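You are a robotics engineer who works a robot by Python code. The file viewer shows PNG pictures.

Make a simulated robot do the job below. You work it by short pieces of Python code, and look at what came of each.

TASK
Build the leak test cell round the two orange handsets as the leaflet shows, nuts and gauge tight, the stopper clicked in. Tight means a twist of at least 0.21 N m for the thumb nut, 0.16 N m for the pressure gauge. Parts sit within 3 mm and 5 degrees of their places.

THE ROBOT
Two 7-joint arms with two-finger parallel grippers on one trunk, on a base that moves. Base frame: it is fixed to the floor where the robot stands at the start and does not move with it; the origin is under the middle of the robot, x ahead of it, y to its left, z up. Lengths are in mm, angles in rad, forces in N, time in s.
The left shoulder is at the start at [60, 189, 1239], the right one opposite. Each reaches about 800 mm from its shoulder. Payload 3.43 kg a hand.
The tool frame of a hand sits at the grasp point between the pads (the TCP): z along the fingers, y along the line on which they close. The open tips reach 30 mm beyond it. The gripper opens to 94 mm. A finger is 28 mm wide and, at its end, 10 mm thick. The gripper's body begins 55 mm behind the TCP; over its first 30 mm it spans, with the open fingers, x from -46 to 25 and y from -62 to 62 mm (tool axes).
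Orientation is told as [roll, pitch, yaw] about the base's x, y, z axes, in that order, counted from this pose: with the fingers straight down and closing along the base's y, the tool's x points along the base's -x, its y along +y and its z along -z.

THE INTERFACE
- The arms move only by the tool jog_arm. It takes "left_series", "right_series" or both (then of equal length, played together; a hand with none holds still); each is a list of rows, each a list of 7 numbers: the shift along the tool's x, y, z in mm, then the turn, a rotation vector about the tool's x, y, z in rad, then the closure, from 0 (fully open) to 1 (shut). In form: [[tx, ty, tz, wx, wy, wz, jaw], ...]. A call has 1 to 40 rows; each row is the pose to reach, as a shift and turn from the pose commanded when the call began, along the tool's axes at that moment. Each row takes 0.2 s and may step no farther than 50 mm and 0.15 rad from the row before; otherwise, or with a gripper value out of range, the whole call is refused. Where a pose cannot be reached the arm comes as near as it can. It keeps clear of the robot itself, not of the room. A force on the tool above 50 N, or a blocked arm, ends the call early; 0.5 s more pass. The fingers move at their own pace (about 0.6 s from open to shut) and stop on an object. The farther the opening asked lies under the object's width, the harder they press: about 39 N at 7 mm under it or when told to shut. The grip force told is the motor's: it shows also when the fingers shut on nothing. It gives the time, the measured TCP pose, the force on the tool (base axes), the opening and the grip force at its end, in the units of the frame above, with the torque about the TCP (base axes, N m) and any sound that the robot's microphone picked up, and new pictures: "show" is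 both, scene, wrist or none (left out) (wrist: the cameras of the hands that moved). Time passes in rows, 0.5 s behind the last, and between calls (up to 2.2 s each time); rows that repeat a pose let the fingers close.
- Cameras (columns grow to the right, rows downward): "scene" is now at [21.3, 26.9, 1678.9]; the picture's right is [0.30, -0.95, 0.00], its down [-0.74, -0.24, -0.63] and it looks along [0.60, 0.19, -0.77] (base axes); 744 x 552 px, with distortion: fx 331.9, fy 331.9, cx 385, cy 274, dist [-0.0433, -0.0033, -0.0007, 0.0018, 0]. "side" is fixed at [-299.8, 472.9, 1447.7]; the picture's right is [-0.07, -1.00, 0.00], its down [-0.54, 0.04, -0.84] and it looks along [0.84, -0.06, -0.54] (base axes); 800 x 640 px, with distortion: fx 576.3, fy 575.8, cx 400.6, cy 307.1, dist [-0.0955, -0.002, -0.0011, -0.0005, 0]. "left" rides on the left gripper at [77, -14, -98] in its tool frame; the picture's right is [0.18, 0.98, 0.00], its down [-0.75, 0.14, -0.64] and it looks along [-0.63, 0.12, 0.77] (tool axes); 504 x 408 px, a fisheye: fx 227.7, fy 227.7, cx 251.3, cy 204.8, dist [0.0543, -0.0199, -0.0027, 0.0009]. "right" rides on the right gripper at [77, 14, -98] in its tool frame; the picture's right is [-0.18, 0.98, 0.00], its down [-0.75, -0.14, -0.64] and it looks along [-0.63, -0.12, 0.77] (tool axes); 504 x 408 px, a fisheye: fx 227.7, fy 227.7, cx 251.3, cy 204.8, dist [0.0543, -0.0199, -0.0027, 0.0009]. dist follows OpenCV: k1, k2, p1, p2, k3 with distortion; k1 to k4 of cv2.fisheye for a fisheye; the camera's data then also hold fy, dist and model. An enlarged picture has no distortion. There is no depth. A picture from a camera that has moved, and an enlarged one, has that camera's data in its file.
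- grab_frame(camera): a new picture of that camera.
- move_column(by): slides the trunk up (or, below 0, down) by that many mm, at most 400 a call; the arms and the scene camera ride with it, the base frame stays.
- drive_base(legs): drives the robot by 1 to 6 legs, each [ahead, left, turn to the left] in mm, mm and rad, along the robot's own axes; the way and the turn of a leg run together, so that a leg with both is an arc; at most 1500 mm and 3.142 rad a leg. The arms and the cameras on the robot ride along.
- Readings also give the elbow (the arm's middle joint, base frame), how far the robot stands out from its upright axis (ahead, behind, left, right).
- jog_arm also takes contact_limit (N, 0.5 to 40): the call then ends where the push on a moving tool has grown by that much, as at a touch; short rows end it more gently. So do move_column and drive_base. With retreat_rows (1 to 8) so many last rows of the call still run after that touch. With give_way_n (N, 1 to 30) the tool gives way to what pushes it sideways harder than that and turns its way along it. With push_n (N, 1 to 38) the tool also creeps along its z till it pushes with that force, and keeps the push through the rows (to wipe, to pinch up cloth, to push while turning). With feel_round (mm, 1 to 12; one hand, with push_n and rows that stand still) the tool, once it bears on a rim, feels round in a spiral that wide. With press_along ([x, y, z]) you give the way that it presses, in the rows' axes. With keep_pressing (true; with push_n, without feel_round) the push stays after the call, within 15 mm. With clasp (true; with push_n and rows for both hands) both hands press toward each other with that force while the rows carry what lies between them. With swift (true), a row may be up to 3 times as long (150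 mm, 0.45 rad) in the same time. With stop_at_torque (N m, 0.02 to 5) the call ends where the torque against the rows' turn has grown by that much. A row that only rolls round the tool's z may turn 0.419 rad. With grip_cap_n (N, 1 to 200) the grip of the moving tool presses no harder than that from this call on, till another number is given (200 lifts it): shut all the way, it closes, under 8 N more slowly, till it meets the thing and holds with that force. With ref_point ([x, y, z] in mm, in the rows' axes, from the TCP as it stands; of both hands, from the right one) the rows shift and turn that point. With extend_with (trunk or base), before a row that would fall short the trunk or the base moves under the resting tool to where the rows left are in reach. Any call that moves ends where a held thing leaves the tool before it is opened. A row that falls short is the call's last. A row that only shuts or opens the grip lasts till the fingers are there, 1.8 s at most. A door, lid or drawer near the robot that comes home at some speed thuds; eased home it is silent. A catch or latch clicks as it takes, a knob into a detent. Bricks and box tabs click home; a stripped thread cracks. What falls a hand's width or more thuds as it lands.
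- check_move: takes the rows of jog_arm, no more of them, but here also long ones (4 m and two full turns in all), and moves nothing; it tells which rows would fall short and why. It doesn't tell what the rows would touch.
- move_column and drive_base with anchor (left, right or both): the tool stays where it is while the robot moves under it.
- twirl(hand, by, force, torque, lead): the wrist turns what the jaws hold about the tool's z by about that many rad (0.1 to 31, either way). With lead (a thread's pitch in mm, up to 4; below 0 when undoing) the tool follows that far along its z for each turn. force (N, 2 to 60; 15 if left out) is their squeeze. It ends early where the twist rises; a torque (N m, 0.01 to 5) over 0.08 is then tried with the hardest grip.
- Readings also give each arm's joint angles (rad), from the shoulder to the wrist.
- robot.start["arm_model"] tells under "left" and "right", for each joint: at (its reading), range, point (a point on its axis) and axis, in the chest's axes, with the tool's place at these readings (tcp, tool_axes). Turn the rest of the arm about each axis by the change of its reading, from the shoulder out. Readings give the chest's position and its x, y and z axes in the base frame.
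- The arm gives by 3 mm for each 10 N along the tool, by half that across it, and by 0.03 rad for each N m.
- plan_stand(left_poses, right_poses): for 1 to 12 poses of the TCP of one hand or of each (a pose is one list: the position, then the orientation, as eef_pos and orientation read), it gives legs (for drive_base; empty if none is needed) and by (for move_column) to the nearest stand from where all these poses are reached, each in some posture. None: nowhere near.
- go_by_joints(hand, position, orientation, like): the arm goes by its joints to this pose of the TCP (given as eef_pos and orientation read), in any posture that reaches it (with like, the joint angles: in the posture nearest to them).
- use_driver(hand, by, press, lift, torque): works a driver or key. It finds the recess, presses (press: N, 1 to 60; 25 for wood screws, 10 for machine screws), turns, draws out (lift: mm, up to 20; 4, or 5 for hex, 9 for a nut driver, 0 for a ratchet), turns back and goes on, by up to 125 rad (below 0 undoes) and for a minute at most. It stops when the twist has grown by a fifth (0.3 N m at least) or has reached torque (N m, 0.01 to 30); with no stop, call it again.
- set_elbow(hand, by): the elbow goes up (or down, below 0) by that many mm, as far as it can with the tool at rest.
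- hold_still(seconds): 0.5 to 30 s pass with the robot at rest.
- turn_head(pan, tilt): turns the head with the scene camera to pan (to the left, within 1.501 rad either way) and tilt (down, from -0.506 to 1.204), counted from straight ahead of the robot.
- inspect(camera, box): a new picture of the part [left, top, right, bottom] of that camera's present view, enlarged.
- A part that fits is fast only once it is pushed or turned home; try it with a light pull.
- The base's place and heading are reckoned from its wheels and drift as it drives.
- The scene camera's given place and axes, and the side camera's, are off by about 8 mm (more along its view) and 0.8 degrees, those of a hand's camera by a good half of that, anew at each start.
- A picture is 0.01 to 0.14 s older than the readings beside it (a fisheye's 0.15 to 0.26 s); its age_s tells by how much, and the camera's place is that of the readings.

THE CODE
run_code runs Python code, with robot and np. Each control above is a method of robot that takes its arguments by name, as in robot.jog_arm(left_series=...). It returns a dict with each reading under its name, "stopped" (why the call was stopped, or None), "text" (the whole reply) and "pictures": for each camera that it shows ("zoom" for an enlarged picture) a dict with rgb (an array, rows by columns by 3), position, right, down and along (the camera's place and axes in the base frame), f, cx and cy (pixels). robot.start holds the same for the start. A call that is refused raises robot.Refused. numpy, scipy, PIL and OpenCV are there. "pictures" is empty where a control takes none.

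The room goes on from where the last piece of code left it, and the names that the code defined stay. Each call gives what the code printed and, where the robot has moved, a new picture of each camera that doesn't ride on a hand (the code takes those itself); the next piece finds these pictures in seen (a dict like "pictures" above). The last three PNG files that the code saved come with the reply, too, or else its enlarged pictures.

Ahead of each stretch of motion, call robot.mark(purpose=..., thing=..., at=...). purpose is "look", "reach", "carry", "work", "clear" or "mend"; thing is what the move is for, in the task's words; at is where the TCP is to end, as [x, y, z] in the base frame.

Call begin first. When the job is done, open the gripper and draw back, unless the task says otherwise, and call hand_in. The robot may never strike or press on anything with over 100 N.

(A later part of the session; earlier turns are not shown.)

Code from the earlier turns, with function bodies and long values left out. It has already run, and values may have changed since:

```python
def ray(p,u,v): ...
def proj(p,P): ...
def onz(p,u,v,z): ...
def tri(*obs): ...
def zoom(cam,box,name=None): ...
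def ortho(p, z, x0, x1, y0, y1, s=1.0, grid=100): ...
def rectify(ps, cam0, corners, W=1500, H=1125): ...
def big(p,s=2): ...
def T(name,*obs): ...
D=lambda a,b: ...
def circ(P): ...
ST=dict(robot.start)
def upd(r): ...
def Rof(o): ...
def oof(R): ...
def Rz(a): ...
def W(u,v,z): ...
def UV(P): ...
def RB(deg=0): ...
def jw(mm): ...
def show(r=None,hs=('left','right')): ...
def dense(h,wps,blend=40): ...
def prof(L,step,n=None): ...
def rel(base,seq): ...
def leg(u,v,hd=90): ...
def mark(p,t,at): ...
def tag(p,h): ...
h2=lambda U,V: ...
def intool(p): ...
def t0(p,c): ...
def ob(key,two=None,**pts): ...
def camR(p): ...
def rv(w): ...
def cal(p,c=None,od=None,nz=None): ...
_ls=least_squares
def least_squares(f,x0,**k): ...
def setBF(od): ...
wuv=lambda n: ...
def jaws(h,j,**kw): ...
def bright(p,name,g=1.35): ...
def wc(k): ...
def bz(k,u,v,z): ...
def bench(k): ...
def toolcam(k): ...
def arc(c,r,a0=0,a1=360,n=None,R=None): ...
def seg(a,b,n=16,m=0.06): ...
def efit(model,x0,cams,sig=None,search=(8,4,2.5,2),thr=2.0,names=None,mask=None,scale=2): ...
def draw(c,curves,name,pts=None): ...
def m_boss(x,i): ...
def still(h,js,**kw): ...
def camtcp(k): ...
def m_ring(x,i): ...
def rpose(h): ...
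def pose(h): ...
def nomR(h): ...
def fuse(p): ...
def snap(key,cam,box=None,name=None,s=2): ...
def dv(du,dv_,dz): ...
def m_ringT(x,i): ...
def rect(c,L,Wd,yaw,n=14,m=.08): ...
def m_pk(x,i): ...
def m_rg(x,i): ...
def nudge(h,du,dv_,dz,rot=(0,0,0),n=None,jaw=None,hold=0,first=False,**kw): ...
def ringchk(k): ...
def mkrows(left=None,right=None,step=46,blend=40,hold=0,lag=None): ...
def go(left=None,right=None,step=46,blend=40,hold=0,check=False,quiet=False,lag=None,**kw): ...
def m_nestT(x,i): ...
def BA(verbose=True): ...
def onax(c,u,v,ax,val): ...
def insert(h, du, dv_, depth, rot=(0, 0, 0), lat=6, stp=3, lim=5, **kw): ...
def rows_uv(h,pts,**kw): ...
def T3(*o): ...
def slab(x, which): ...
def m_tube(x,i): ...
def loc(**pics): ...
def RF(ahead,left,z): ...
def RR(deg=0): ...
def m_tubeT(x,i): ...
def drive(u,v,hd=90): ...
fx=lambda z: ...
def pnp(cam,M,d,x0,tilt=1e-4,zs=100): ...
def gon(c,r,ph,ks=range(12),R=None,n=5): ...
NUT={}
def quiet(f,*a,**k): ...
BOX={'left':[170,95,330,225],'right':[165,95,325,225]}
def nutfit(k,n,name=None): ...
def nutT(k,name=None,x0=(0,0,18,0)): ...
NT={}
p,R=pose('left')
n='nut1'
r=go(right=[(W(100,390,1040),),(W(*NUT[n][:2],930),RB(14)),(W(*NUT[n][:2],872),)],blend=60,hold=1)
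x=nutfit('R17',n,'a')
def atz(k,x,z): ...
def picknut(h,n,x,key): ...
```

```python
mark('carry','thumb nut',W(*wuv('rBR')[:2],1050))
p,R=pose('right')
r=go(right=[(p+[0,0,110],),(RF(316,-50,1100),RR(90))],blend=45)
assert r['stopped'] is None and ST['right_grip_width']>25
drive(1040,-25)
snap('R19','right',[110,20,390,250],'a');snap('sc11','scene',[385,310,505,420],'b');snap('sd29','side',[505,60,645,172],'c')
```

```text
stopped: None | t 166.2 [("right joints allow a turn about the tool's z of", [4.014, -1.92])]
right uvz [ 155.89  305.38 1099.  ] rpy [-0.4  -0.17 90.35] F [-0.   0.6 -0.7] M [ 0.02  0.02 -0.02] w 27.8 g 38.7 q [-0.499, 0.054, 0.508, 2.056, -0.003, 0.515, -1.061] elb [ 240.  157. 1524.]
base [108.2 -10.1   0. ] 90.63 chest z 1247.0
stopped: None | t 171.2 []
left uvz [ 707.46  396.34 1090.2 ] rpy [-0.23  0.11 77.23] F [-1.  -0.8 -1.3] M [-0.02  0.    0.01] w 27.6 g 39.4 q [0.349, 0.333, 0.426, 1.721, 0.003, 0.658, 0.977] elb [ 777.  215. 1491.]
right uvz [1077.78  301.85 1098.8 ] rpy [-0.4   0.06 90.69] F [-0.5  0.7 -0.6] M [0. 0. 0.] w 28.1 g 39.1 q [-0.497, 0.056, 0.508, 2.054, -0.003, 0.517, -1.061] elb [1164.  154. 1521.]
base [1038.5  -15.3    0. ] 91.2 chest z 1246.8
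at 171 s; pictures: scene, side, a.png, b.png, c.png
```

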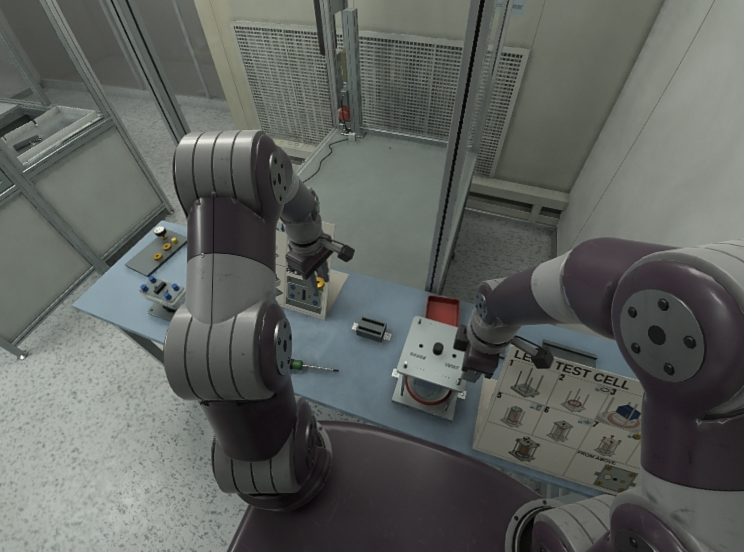

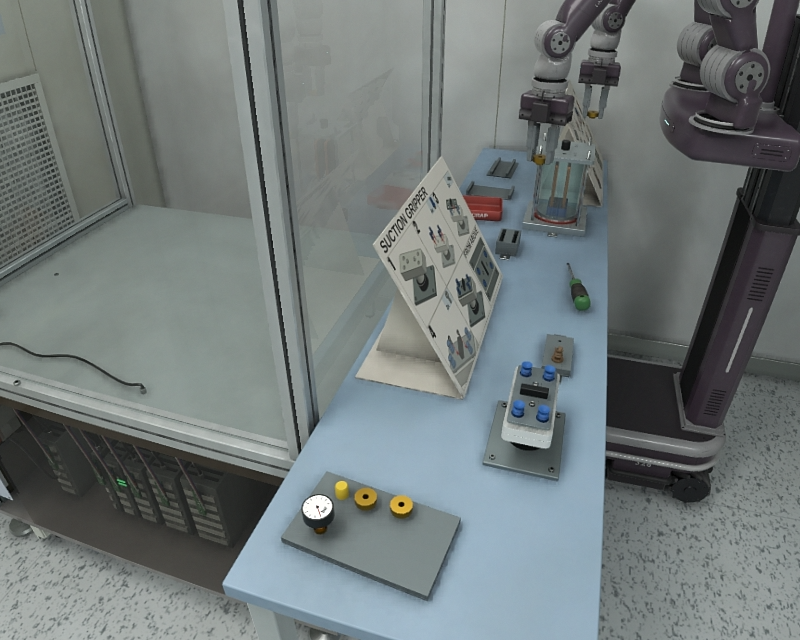

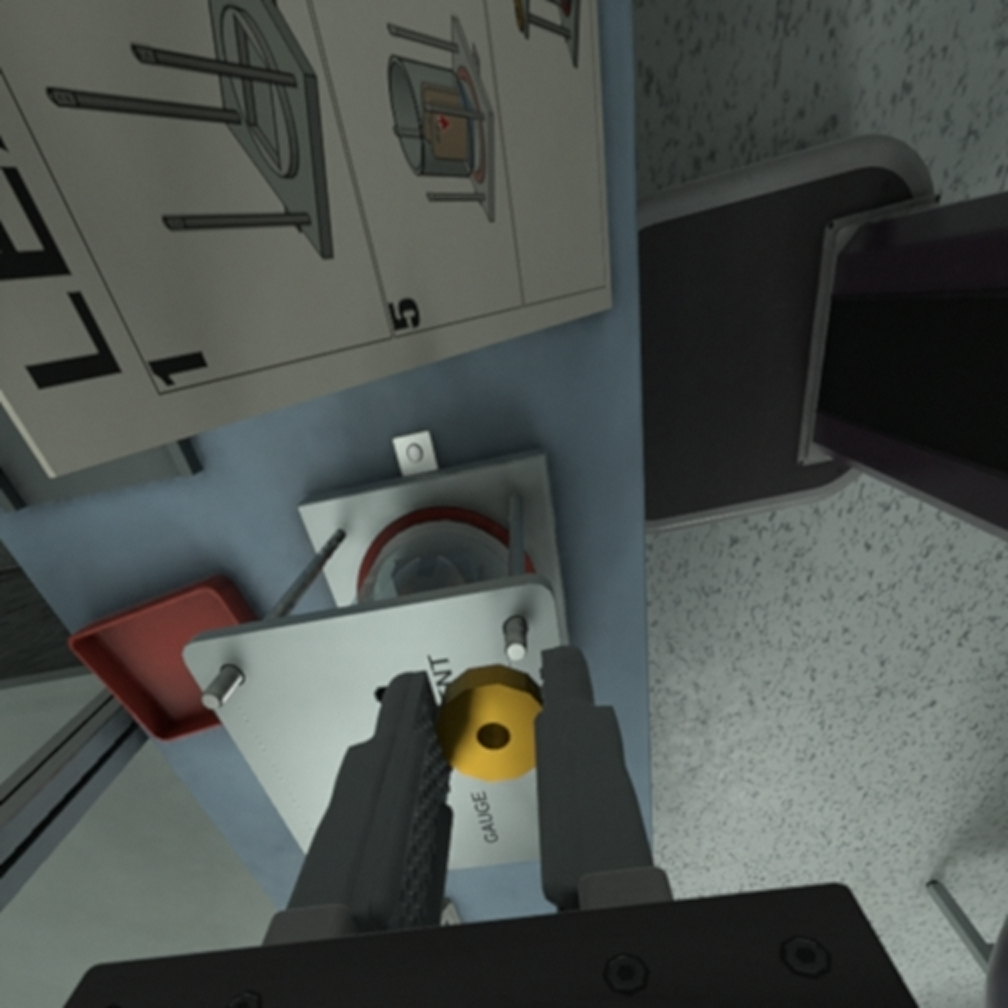

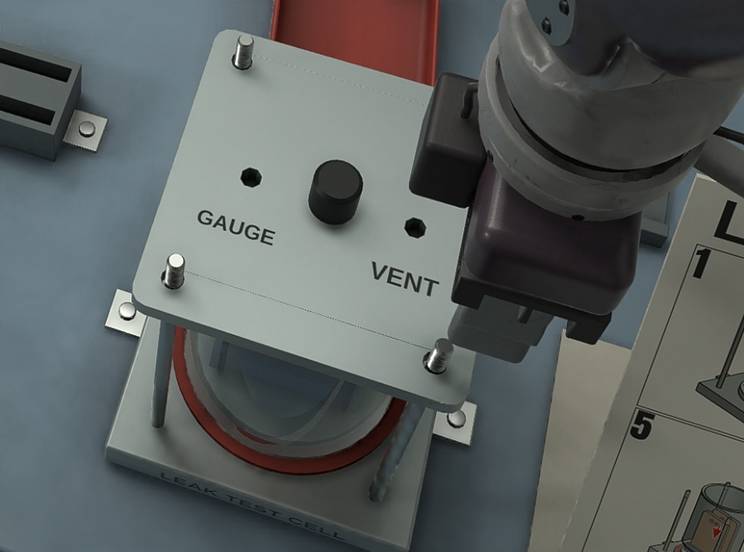

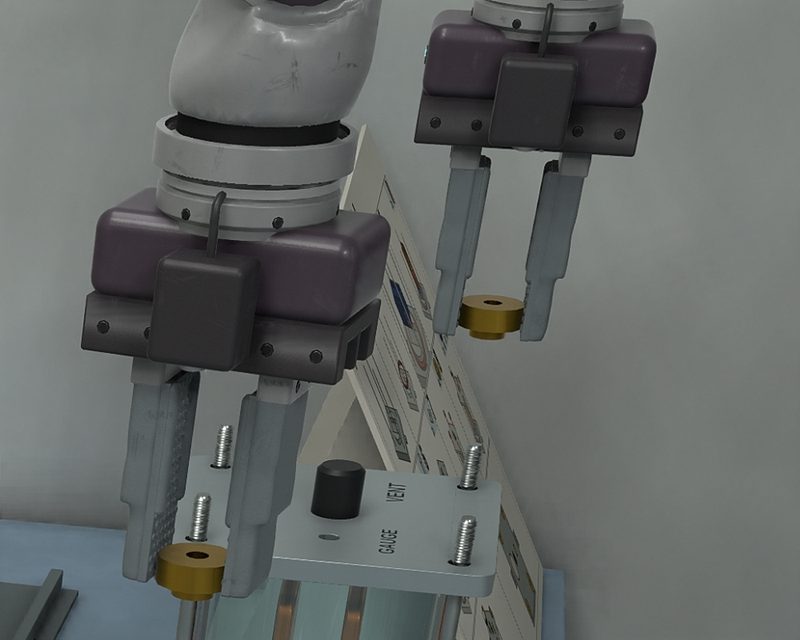

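```python
loc(R19=dict(rBR=(516,652),rBL=(211,702)),sc11=dict(rFR=(175.5,259.5),rBR=(443,345),rFL=(245.5,39.5),tab=(127,310)))
# ideal cell model
RC=np.mean([wuv(n) for n in('rFL','rBL','rFR','rBR')],0);CYAW=-0.24
ROD={n:RC+Rz(np.radians(CYAW))@np.array([a*58.,b*58.,0]) for n,a,b in(('rFR',-1,-1),('rBR',1,-1),('rBL',1,1),('rFL',-1,1))}
print({n:(ROD[n]-wuv(n)).round(2) for n in ROD})
def shifted(c,x):
    q=dict(c);Q=rv(np.radians(x[3:6]));q['position']=c['position']+x[:3]
    for n in('right','down','along'): q[n]=Q@c[n]
    return q
def fixcam(k,picks,sig=(3,3,1,.12,.12,.25),M=None):
    c=bench(k);hand=c['cam'] in('left','right');M=M or ROD
    q=np.array([h2(*v) if hand else v for v in picks.values()]);P=[M[n] for n in picks]
    s=_ls(lambda x:np.r_[(proj(shifted(c,x),P)-q).ravel()/.4,x/np.array(sig)],np.zeros(6),method='lm');print('fixcam',s.x.round(2),(s.fun[:-6]*.4).round(1))
    return shifted(c,s.x)
def m_lid(x,sides=(0,1,2,3),holes=True):
    Q=Rz(np.radians(x[3]));e=rect(x[:3],x[4],x[4],x[3],30,.07)
    return [e[i] for i in sides]+([arc(x[:3]+Q@[s*38,0,0],4.1,0,340,18) for s in(-1,1)] if holes else [])
cs=fixcam('sc11',dict(rFR=(175.5,259.5),rBR=(443,345),rFL=(245.5,39.5)))
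ch=fixcam('R19',dict(rBR=(516,652),rBL=(211,702)))
cd=fixcam('sd26',dict(rFR=(565,407.5),rBR=(576,289.5),rFL=(147.5,371.5),rBL=(182.5,260.5)),sig=(1,3,3,.03,.03,.03))
XL=efit(lambda x,i:m_lid(x,*[((0,2,3),True),((0,1,2,3),False),((0,1,3),False)][i]),[RC[0],RC[1],999.5,CYAW,140],[cs,ch,cd],search=(4,3,2),names='abc')
show()
```

```text
odo [ 18.376 -16.065  -0.014] res [-0.4 -0.2  1.  -0.6 -0.  -0.   0.2 -0.2 -0.4 -0.4  0.2 -0.2]
{'rFR': array([-0.16,  0.07,  0.06]), 'rBR': array([-0.08,  0.27, -0.04]), 'rBL': array([ 0.14, -0.07, -0.06]), 'rFL': array([ 0.11, -0.27,  0.04])}
fixcam [ 0.24  0.39  0.17 -0.02 -0.03  0.14] [-0.2 -0.1  0.2 -0.1 -0.   0.2]
fixcam [-0.7   0.6  -1.51 -0.06 -0.03 -0.05] [-0.3  0.1  0.3 -0.2]
fixcam [-0.63  0.72  0.71  0.05  0.03 -0.03] [ 0.5 -0.3 -0.1  1.7 -0.9 -0.4  0.5 -0.9]
fit [1033.01  350.42  998.68   -0.46  147.35] n 228 med px 0.29 sd [0.05 0.03 0.03 0.04 0.06]
left uvz [ 731.86  393.57 1090.2 ] rpy [-0.23  0.11 76.66] F [-1.  -0.8 -1.3] M [-0.02  0.    0.01] w 27.6 g 39.4 q [0.349, 0.333, 0.426, 1.721, 0.003, 0.658, 0.977] elb [ 800.  212. 1491.]
right uvz [1101.99  294.64 1099.31] rpy [-0.36  0.02 90.09] F [-0.5  0.7 -0.6] M [0. 0. 0.] w 28.1 g 39.1 q [-0.497, 0.056, 0.508, 2.054, -0.003, 0.517, -1.061] elb [1186.  147. 1521.]
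base [1058.7  -21.3    0. ] 90.63 chest z 1246.8
at 171 s; pictures: a.png, b.png, c.png
```

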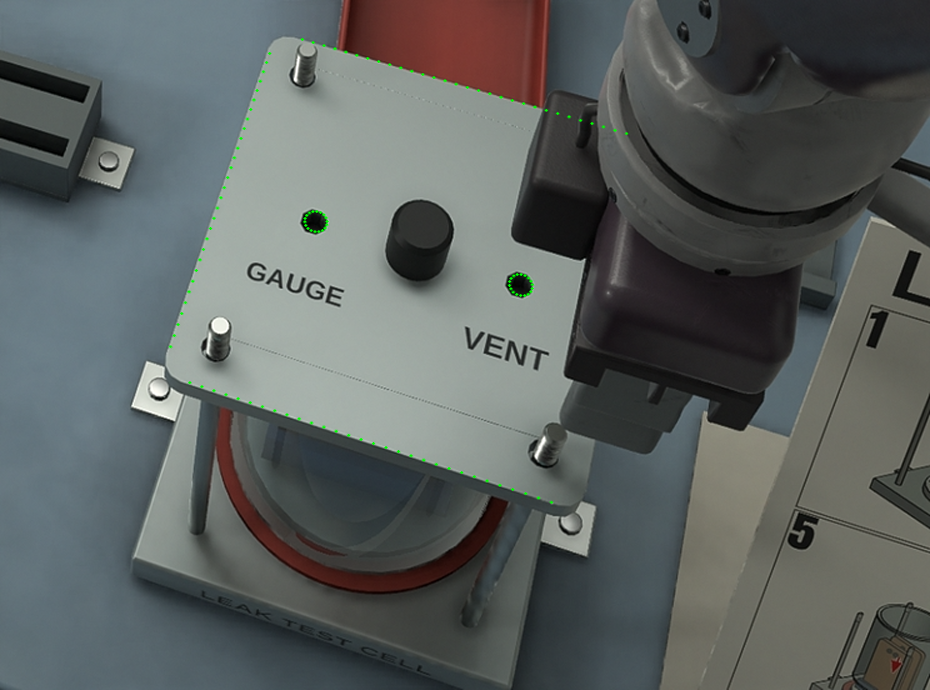

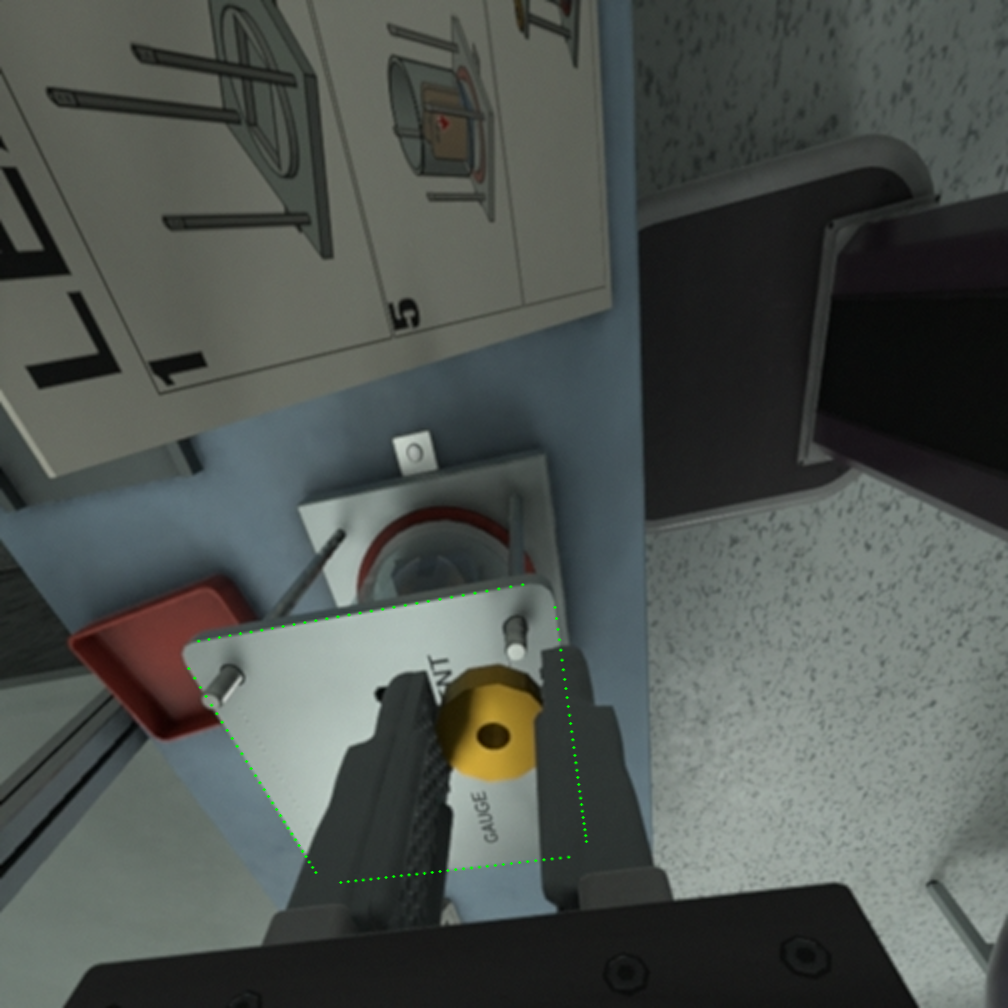

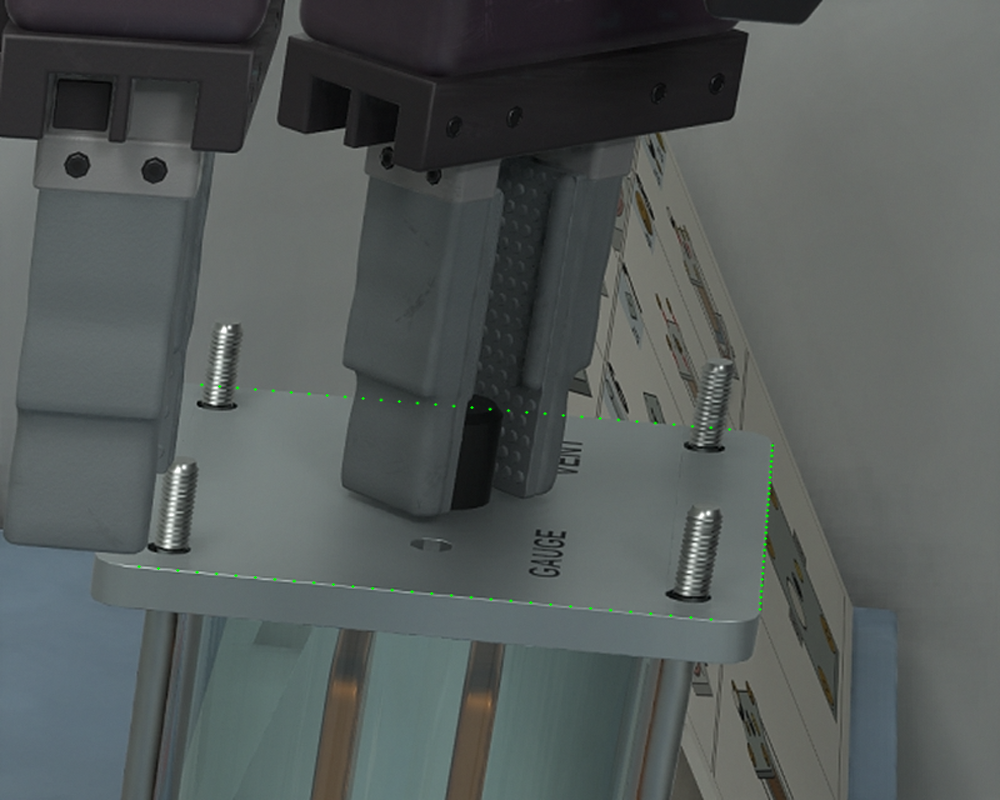

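```python
def tcp_from(c,k):
    t=toolcam(k);R=camR(c)@camR(t).T;return c['position']-R@t['position'],R
def over(h,c,k,target,tip,yaw,gap,up=25):
    # c: corrected hand camera; bring tool point tip to gap over target
    t,R=tcp_from(c,k);err=UV(pose(h)[0])-t;Rt=RB(yaw)
    tg=W(*(target+err+[0,0,gap]))-Rt@tip
    return go(**{h:[(tg+[0,0,up],Rt),(tg,)]},step=18,blend=10,hold=2)
NB=lambda h:NT[h][:3]+[0,0,15.8]
r=over('right',ch,'R19',ROD['rBR'],NB('right'),90,4)
snap('R20','right',[90,60,370,280],'a');snap('sd30','side',[560,115,620,163],'b');snap('sc12','scene',[425,345,495,400],'c')
```

```text
stopped: None | t 172.7 [('left_mean force', [0.04, -0.04, -0.48]), ('right_mean force', [0.02, 0.26, -0.62]), ("right joints allow a turn about the tool's z of", [4.014, -1.92])]
right uvz [1092.24  290.01 1054.6 ] rpy [-0.34 -0.11 90.12] F [ 0.1 -0.1 -0.4] M [ 0.02 -0.02  0.  ] w 28.1 g 39.3 q [-0.538, 0.152, 0.583, 2.023, -0.003, 0.377, -1.023] elb [1164.  170. 1498.]
base [1058.6  -21.3    0. ] 90.63 chest z 1247.0
at 173 s; pictures: scene, side, a.png, b.png, c.png
```

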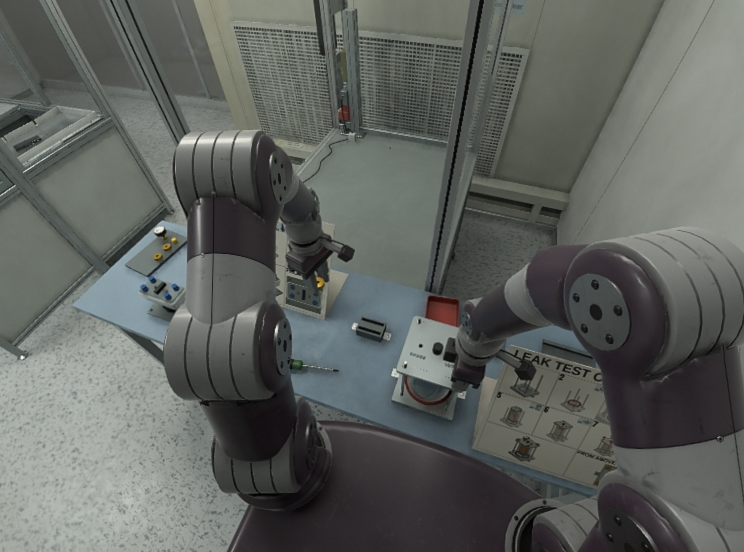

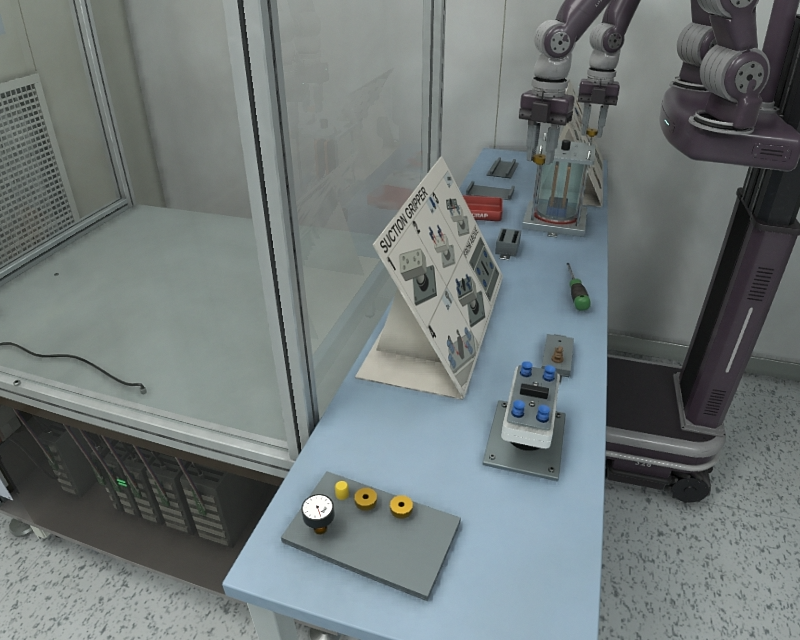

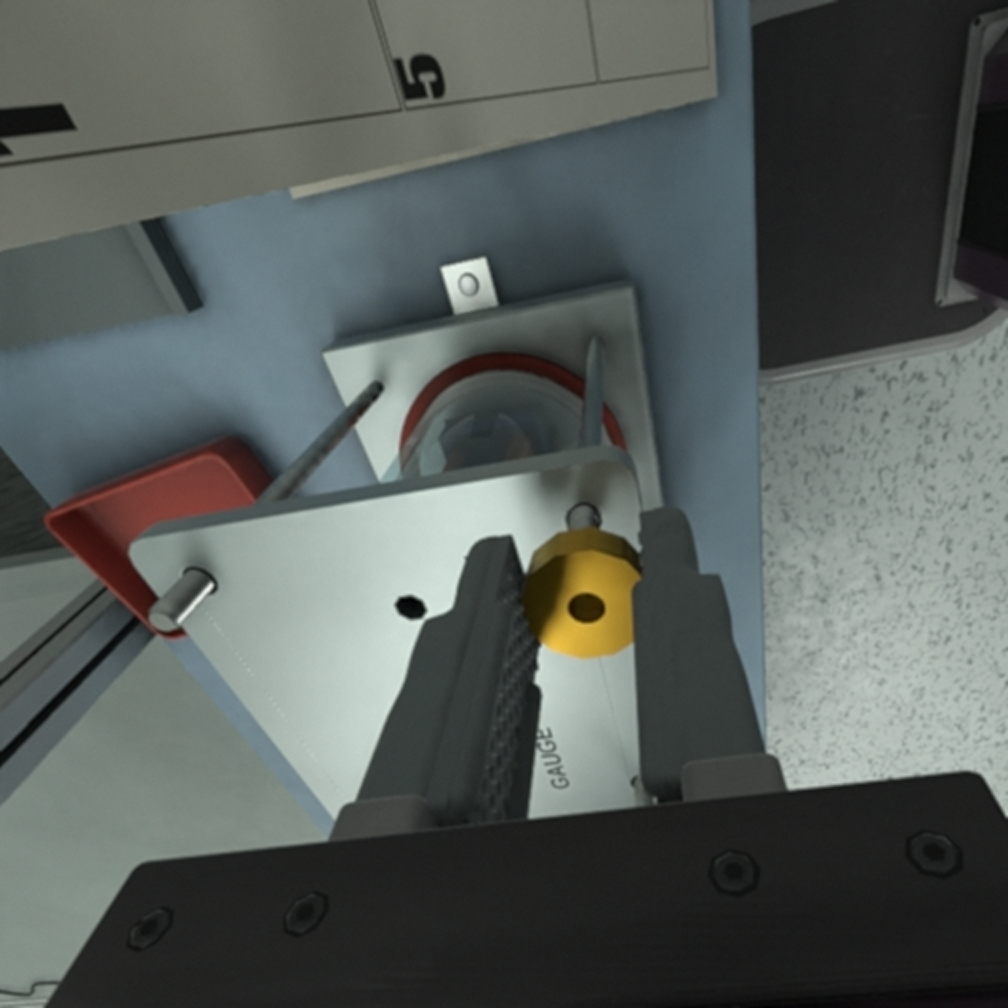

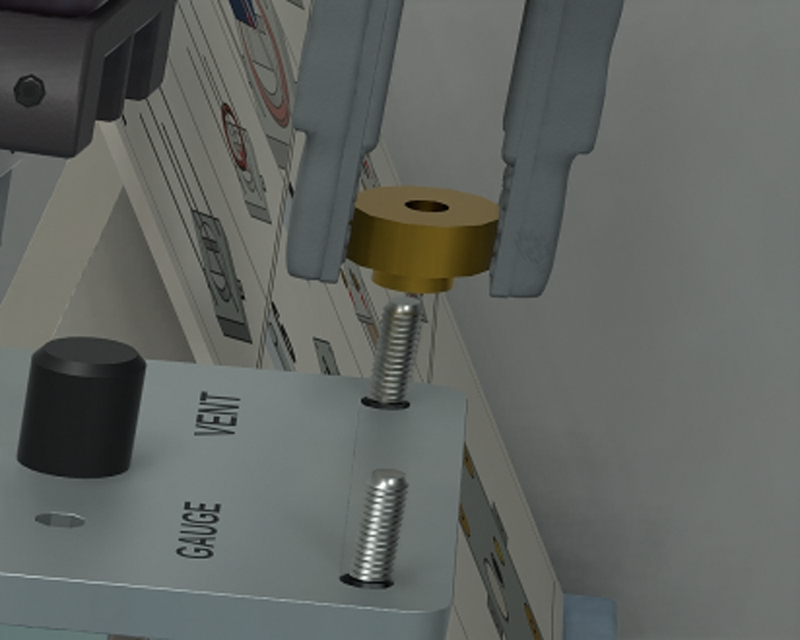

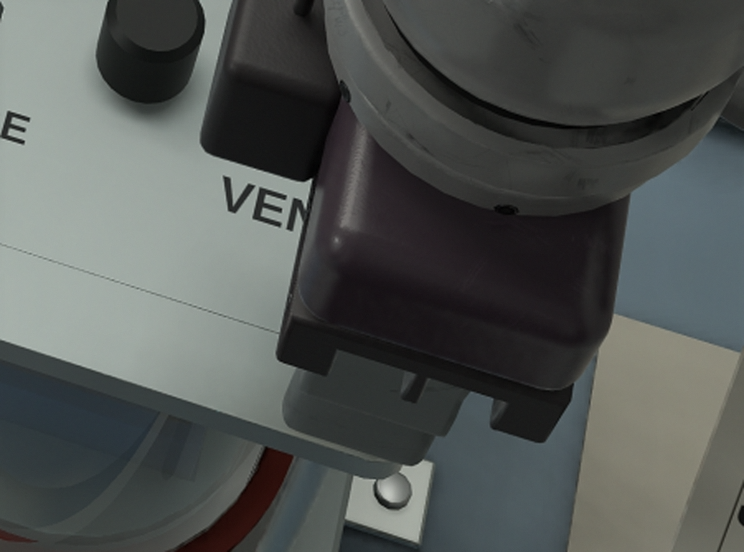

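```python
def lidcam(k,picks,sides=(0,1,2,3),holes=True,name=None):
    c0=bench(k)
    if picks: c0=fixcam(k,picks,sig=(3,3,1,.01,.01,.01))
    o=c0['position']
    def mdl(x,i):
        Q=rv(np.radians(x[3:6]));cs=m_lid(XL,sides,holes)+[arc(ROD[n],3.1,0,330,12) for n in picks]
        return [o+(P-o-x[:3])@Q for P in cs]
    x=efit(mdl,np.zeros(6),[c0],sig=(3,3,2,.1,.1,.2),search=(4,3,2,1.5),names=name)
    return shifted(c0,x)
def nutoff(h,k,c,rod,sk=None,bore=None,top=None):
    t,R=tcp_from(c,k);e=t+R@NB(h)-ROD[rod];print('hand: foot-rod',e,'tilt',np.degrees(R[:2,2]).round(2))
    if sk:
        s=bench(sk);d=onax(s,*bore,0,ROD[rod][0]+e[0])-onax(s,*top,0,ROD[rod][0])-[0,0,15.8];print('side',d)
    return e
ch=lidcam('R20',dict(rBL=(159,622)),(0,1,2),name='a')
e=nutoff('right','R20',ch,'rBR','sd30',(427,206),(404,302))
```

```text
fixcam [-1.96 -2.   -0.11 -0.    0.    0.  ] [0. 0.]
fit [-0.65  2.61 -1.77  0.03  0.01 -0.01] n 97 med px 0.12 sd [0.26 0.3  0.34 0.08 0.08 0.06]
hand: foot-rod [-2.083 -1.208  2.696] tilt [-0.14  0.34]
side [-2.083 -1.01   4.01 ]
at 173 s; pictures: a.png
```

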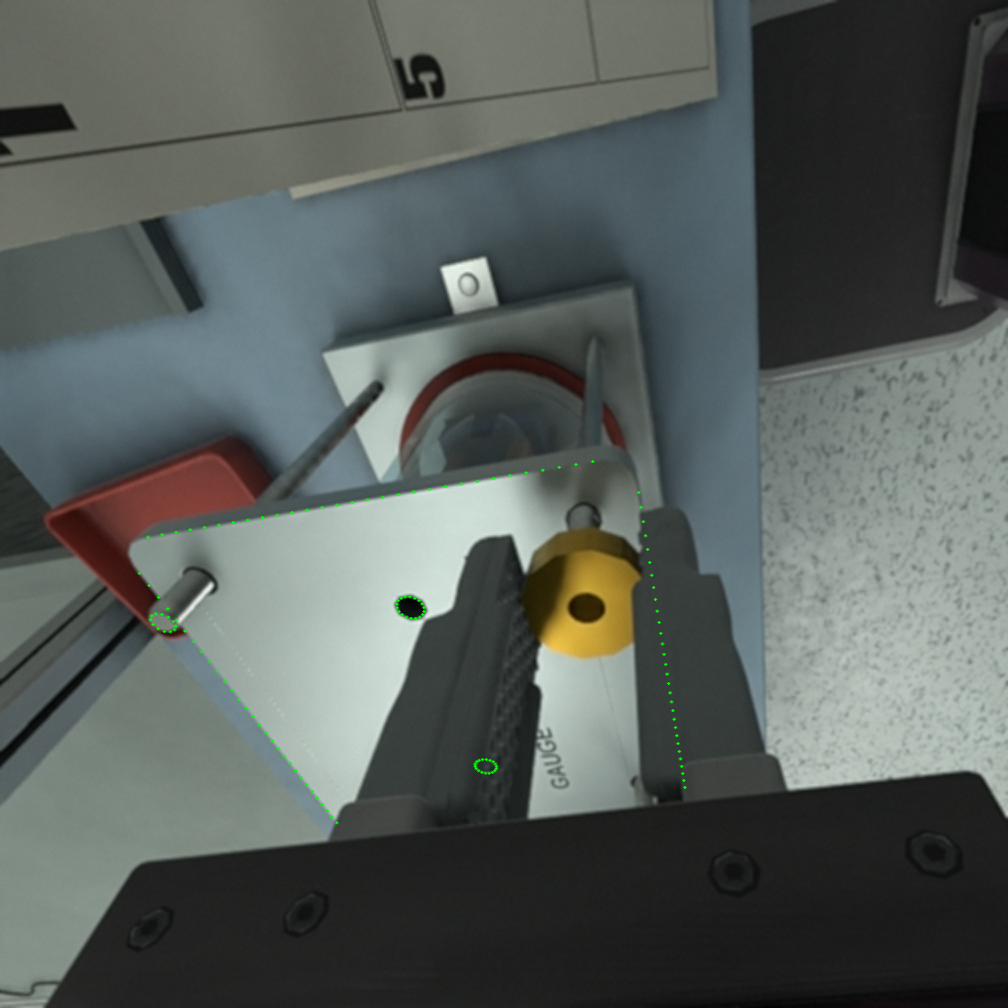

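```python
r=insert('right',1.5,1.15,12,rot=(-0.3,-0.1,0),lat=1,stp=1,lim=3)
snap('R21','right',[90,60,370,280],'a');snap('sd31','side',[560,115,620,163],'b')
ch=lidcam('R21',{},(0,1,2));e=nutoff('right','R21',ch,'rBR')
```

```text
stopped: stopped in row 7 (right hand): the force on the tool changed by as much as was asked; the commanded pose now lies on the row's line, as far along as the tool got | t 174.6 [("right joints allow a turn about the tool's z of", [4.014, -1.92]), ('stopped in row 7 (right hand)', "the force on the tool changed by as much as was asked; the commanded pose now lies on the row's line, as far along as the tool got")]
right uvz [1093.28  292.1  1050.3 ] rpy [ 0.17  0.29 90.07] F [-0.6 -0.1  0.7] M [-0.04  0.03  0.  ] w 28.1 g 38.8 q [-0.525, 0.171, 0.585, 2.009, 0.002, 0.379, -1.04] elb [1165.  180. 1496.]
base [1058.6  -21.3    0. ] 90.63 chest z 1247.0
fit [-1.76  0.58 -0.61 -0.07  0.02 -0.02] n 86 med px 0.08 sd [0.26 0.31 0.34 0.09 0.09 0.07]
hand: foot-rod [ 0.934  0.748 -0.689] tilt [ 0.18 -0.25]
at 175 s; pictures: scene, side, a.png, b.png
```

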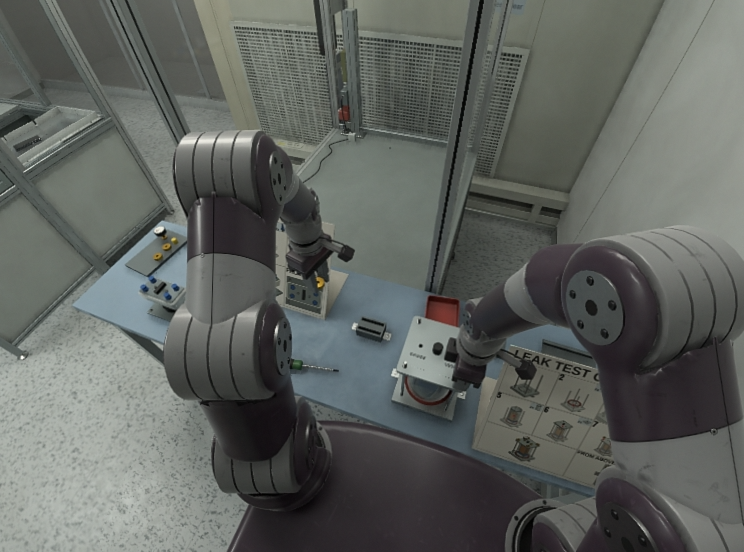

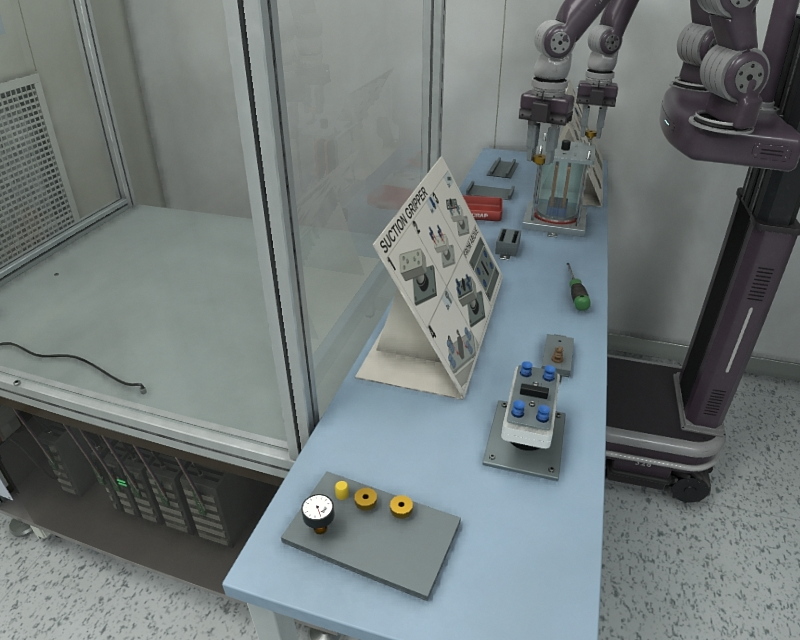

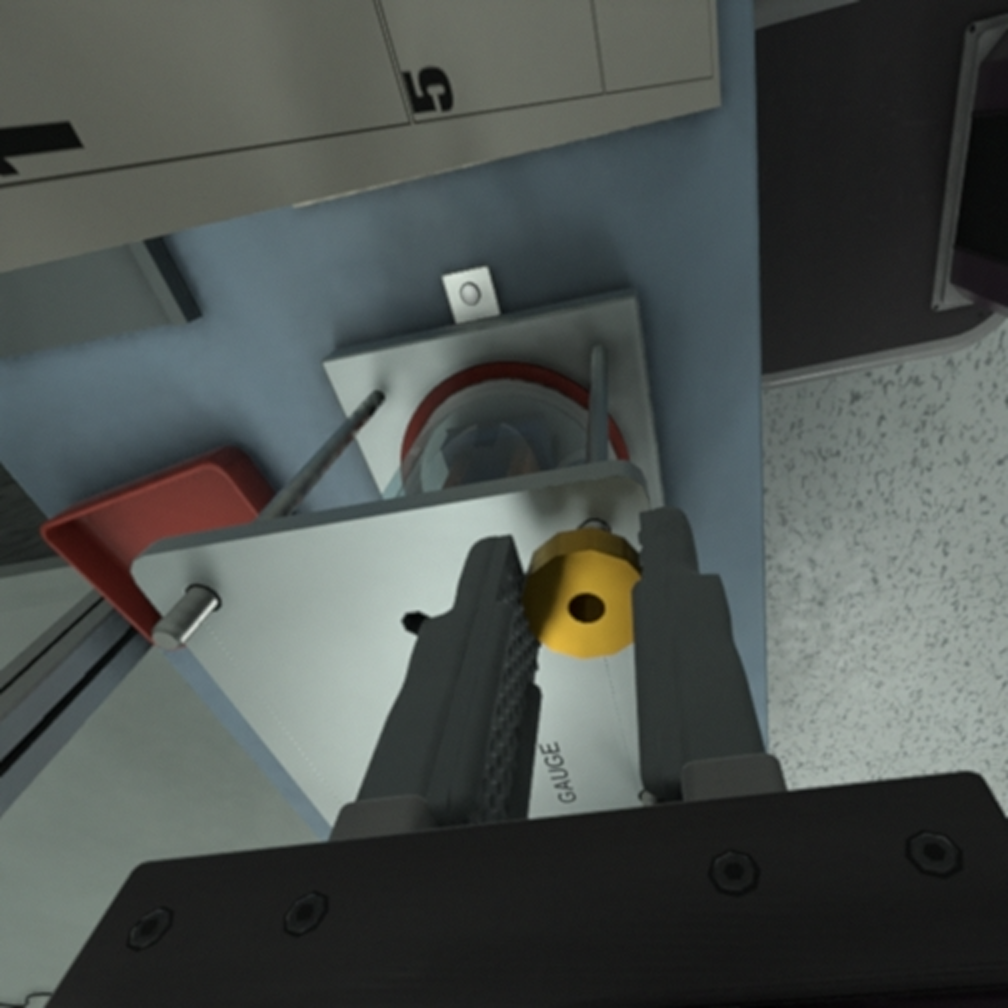

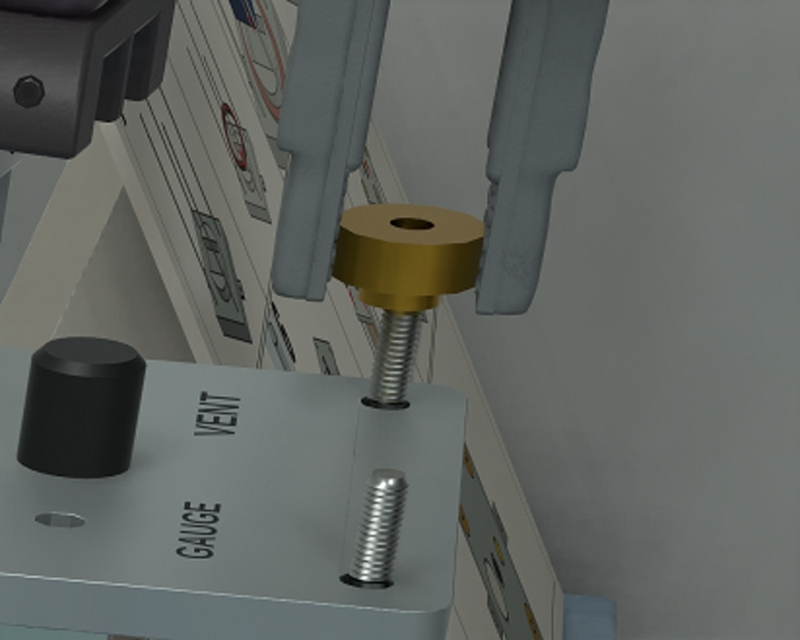

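```python
mark('work','thumb nut',W(*ROD['rBR'][:2],1031.5))
r=rows_uv('right',[(-0.9*s,-0.8*s,0) for s in(0.25,0.5,0.75,1,1,1)],push_n=4)
snap('R22','right',[90,60,370,280],'a');snap('sd32','side',[560,115,620,163],'b')
ch=lidcam('R22',{},(0,1,2));e=nutoff('right','R22',ch,'rBR')
```

```text
stopped: None | t 176.0 [('left_mean force', [-0.02, 0.09, -0.22]), ('right_mean force', [-0.04, 0.26, -0.54]), ("right joints allow a turn about the tool's z of", [4.014, -1.92])]
right uvz [1092.03  291.43 1045.6 ] rpy [ 0.17  0.29 90.07] F [ 0.2  0.2 -0.5] M [-0.02  0.02 -0.03] w 28.1 g 39.1 q [-0.529, 0.182, 0.595, 2.007, 0.0, 0.361, -1.035] elb [1159.  180. 1494.]
base [1058.7  -21.4    0. ] 90.63 chest z 1247.0
fit [-1.33  0.33 -0.94  0.04  0.05 -0.05] n 87 med px 0.09 sd [0.23 0.29 0.33 0.08 0.08 0.07]
hand: foot-rod [-0.465 -0.23  -5.761] tilt [ 0.16 -0.17]
at 176 s; pictures: scene, side, a.png, b.png
```

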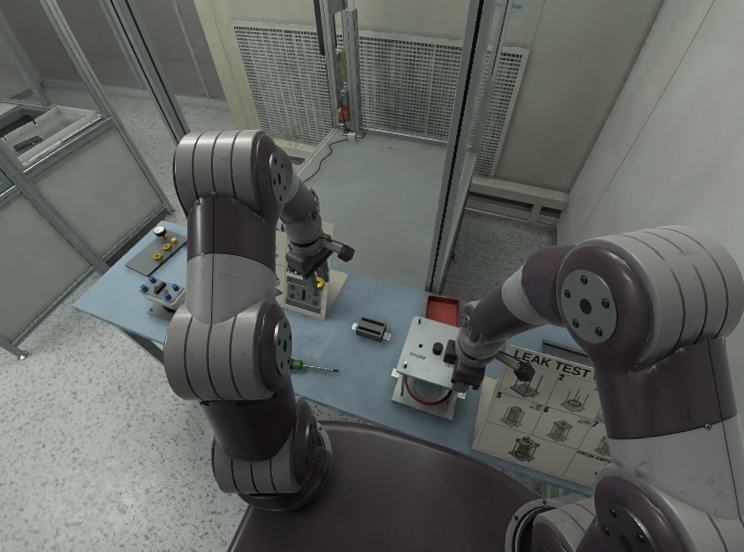

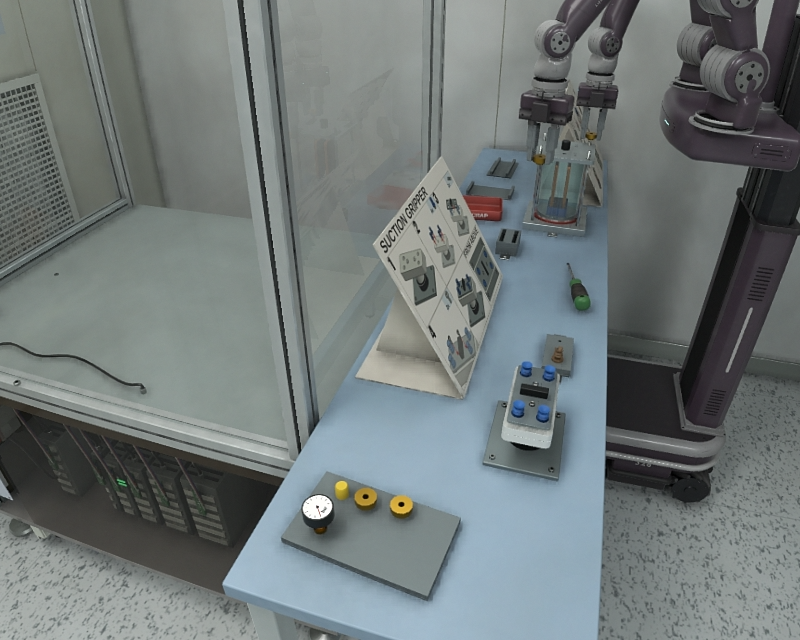

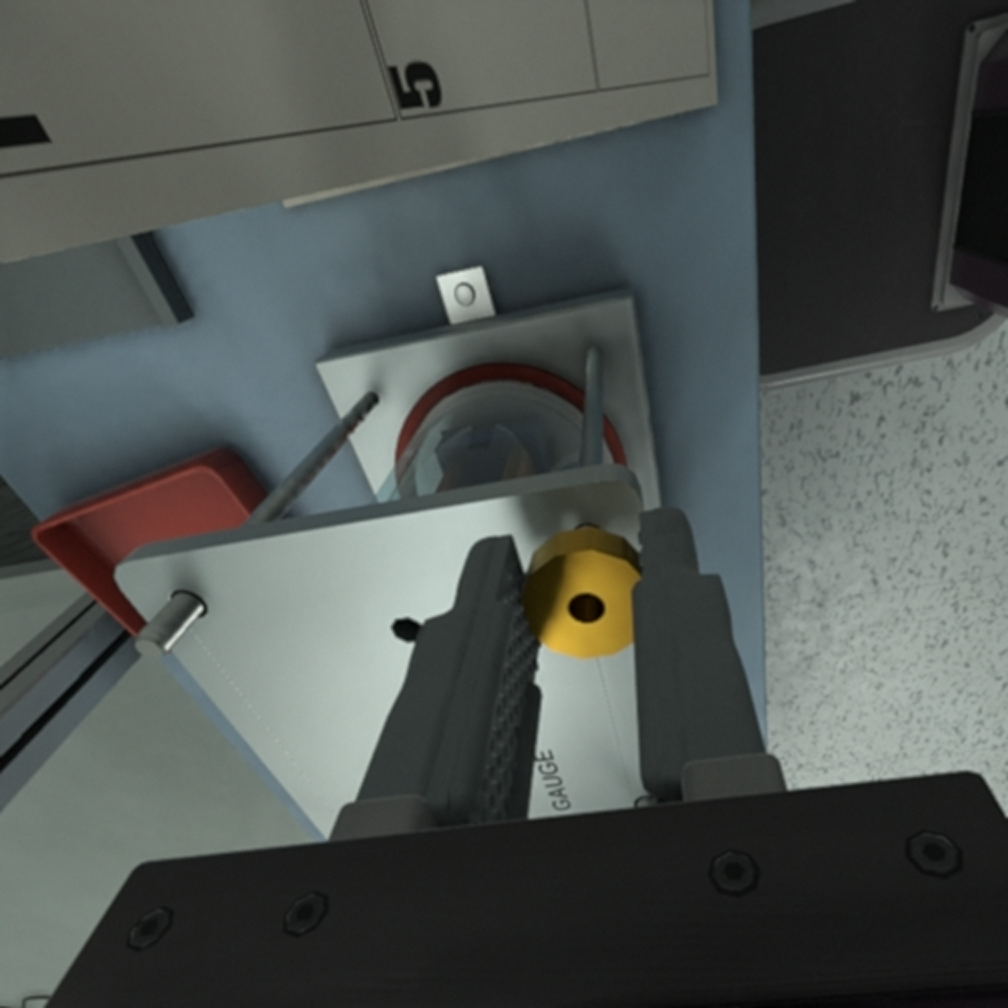

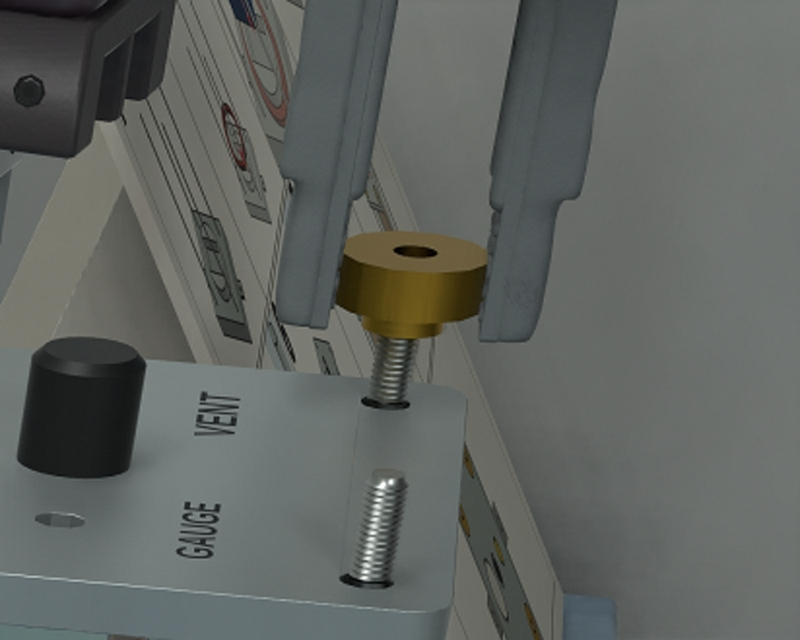

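```python
r=insert('right',0,0,16,stp=1.5,lim=4)
snap('R23','right',[90,60,370,280],'a');snap('sd33','side',[560,115,620,163],'b')
ch=lidcam('R23',{},(0,1,2));e=nutoff('right','R23',ch,'rBR')
```

```text
stopped: stopped in row 10 (right hand): the force on the tool changed by as much as was asked; the commanded pose now lies on the row's line, as far along as the tool got | t 178.6 [("right joints allow a turn about the tool's z of", [4.014, -1.92]), ('stopped in row 10 (right hand)', "the force on the tool changed by as much as was asked; the commanded pose now lies on the row's line, as far along as the tool got")]
right uvz [1092.22  291.5  1034.8 ] rpy [ 0.17  0.29 90.07] F [-1.8 -1.2 -1.1] M [-0.03 -0.01  0.  ] w 27.0 g 39.0 q [-0.529, 0.209, 0.613, 1.995, 0.002, 0.328, -1.035] elb [1156.  186. 1485.]
base [1058.6  -21.4    0. ] 90.63 chest z 1246.9
fit [-1.09  0.79 -2.15  0.05 -0.   -0.05] n 91 med px 0.13 sd [0.2  0.29 0.3  0.08 0.08 0.07]
hand: foot-rod [ -0.049   0.317 -18.237] tilt [ 0.23 -0.23]
at 179 s; pictures: scene, side, a.png, b.png
```

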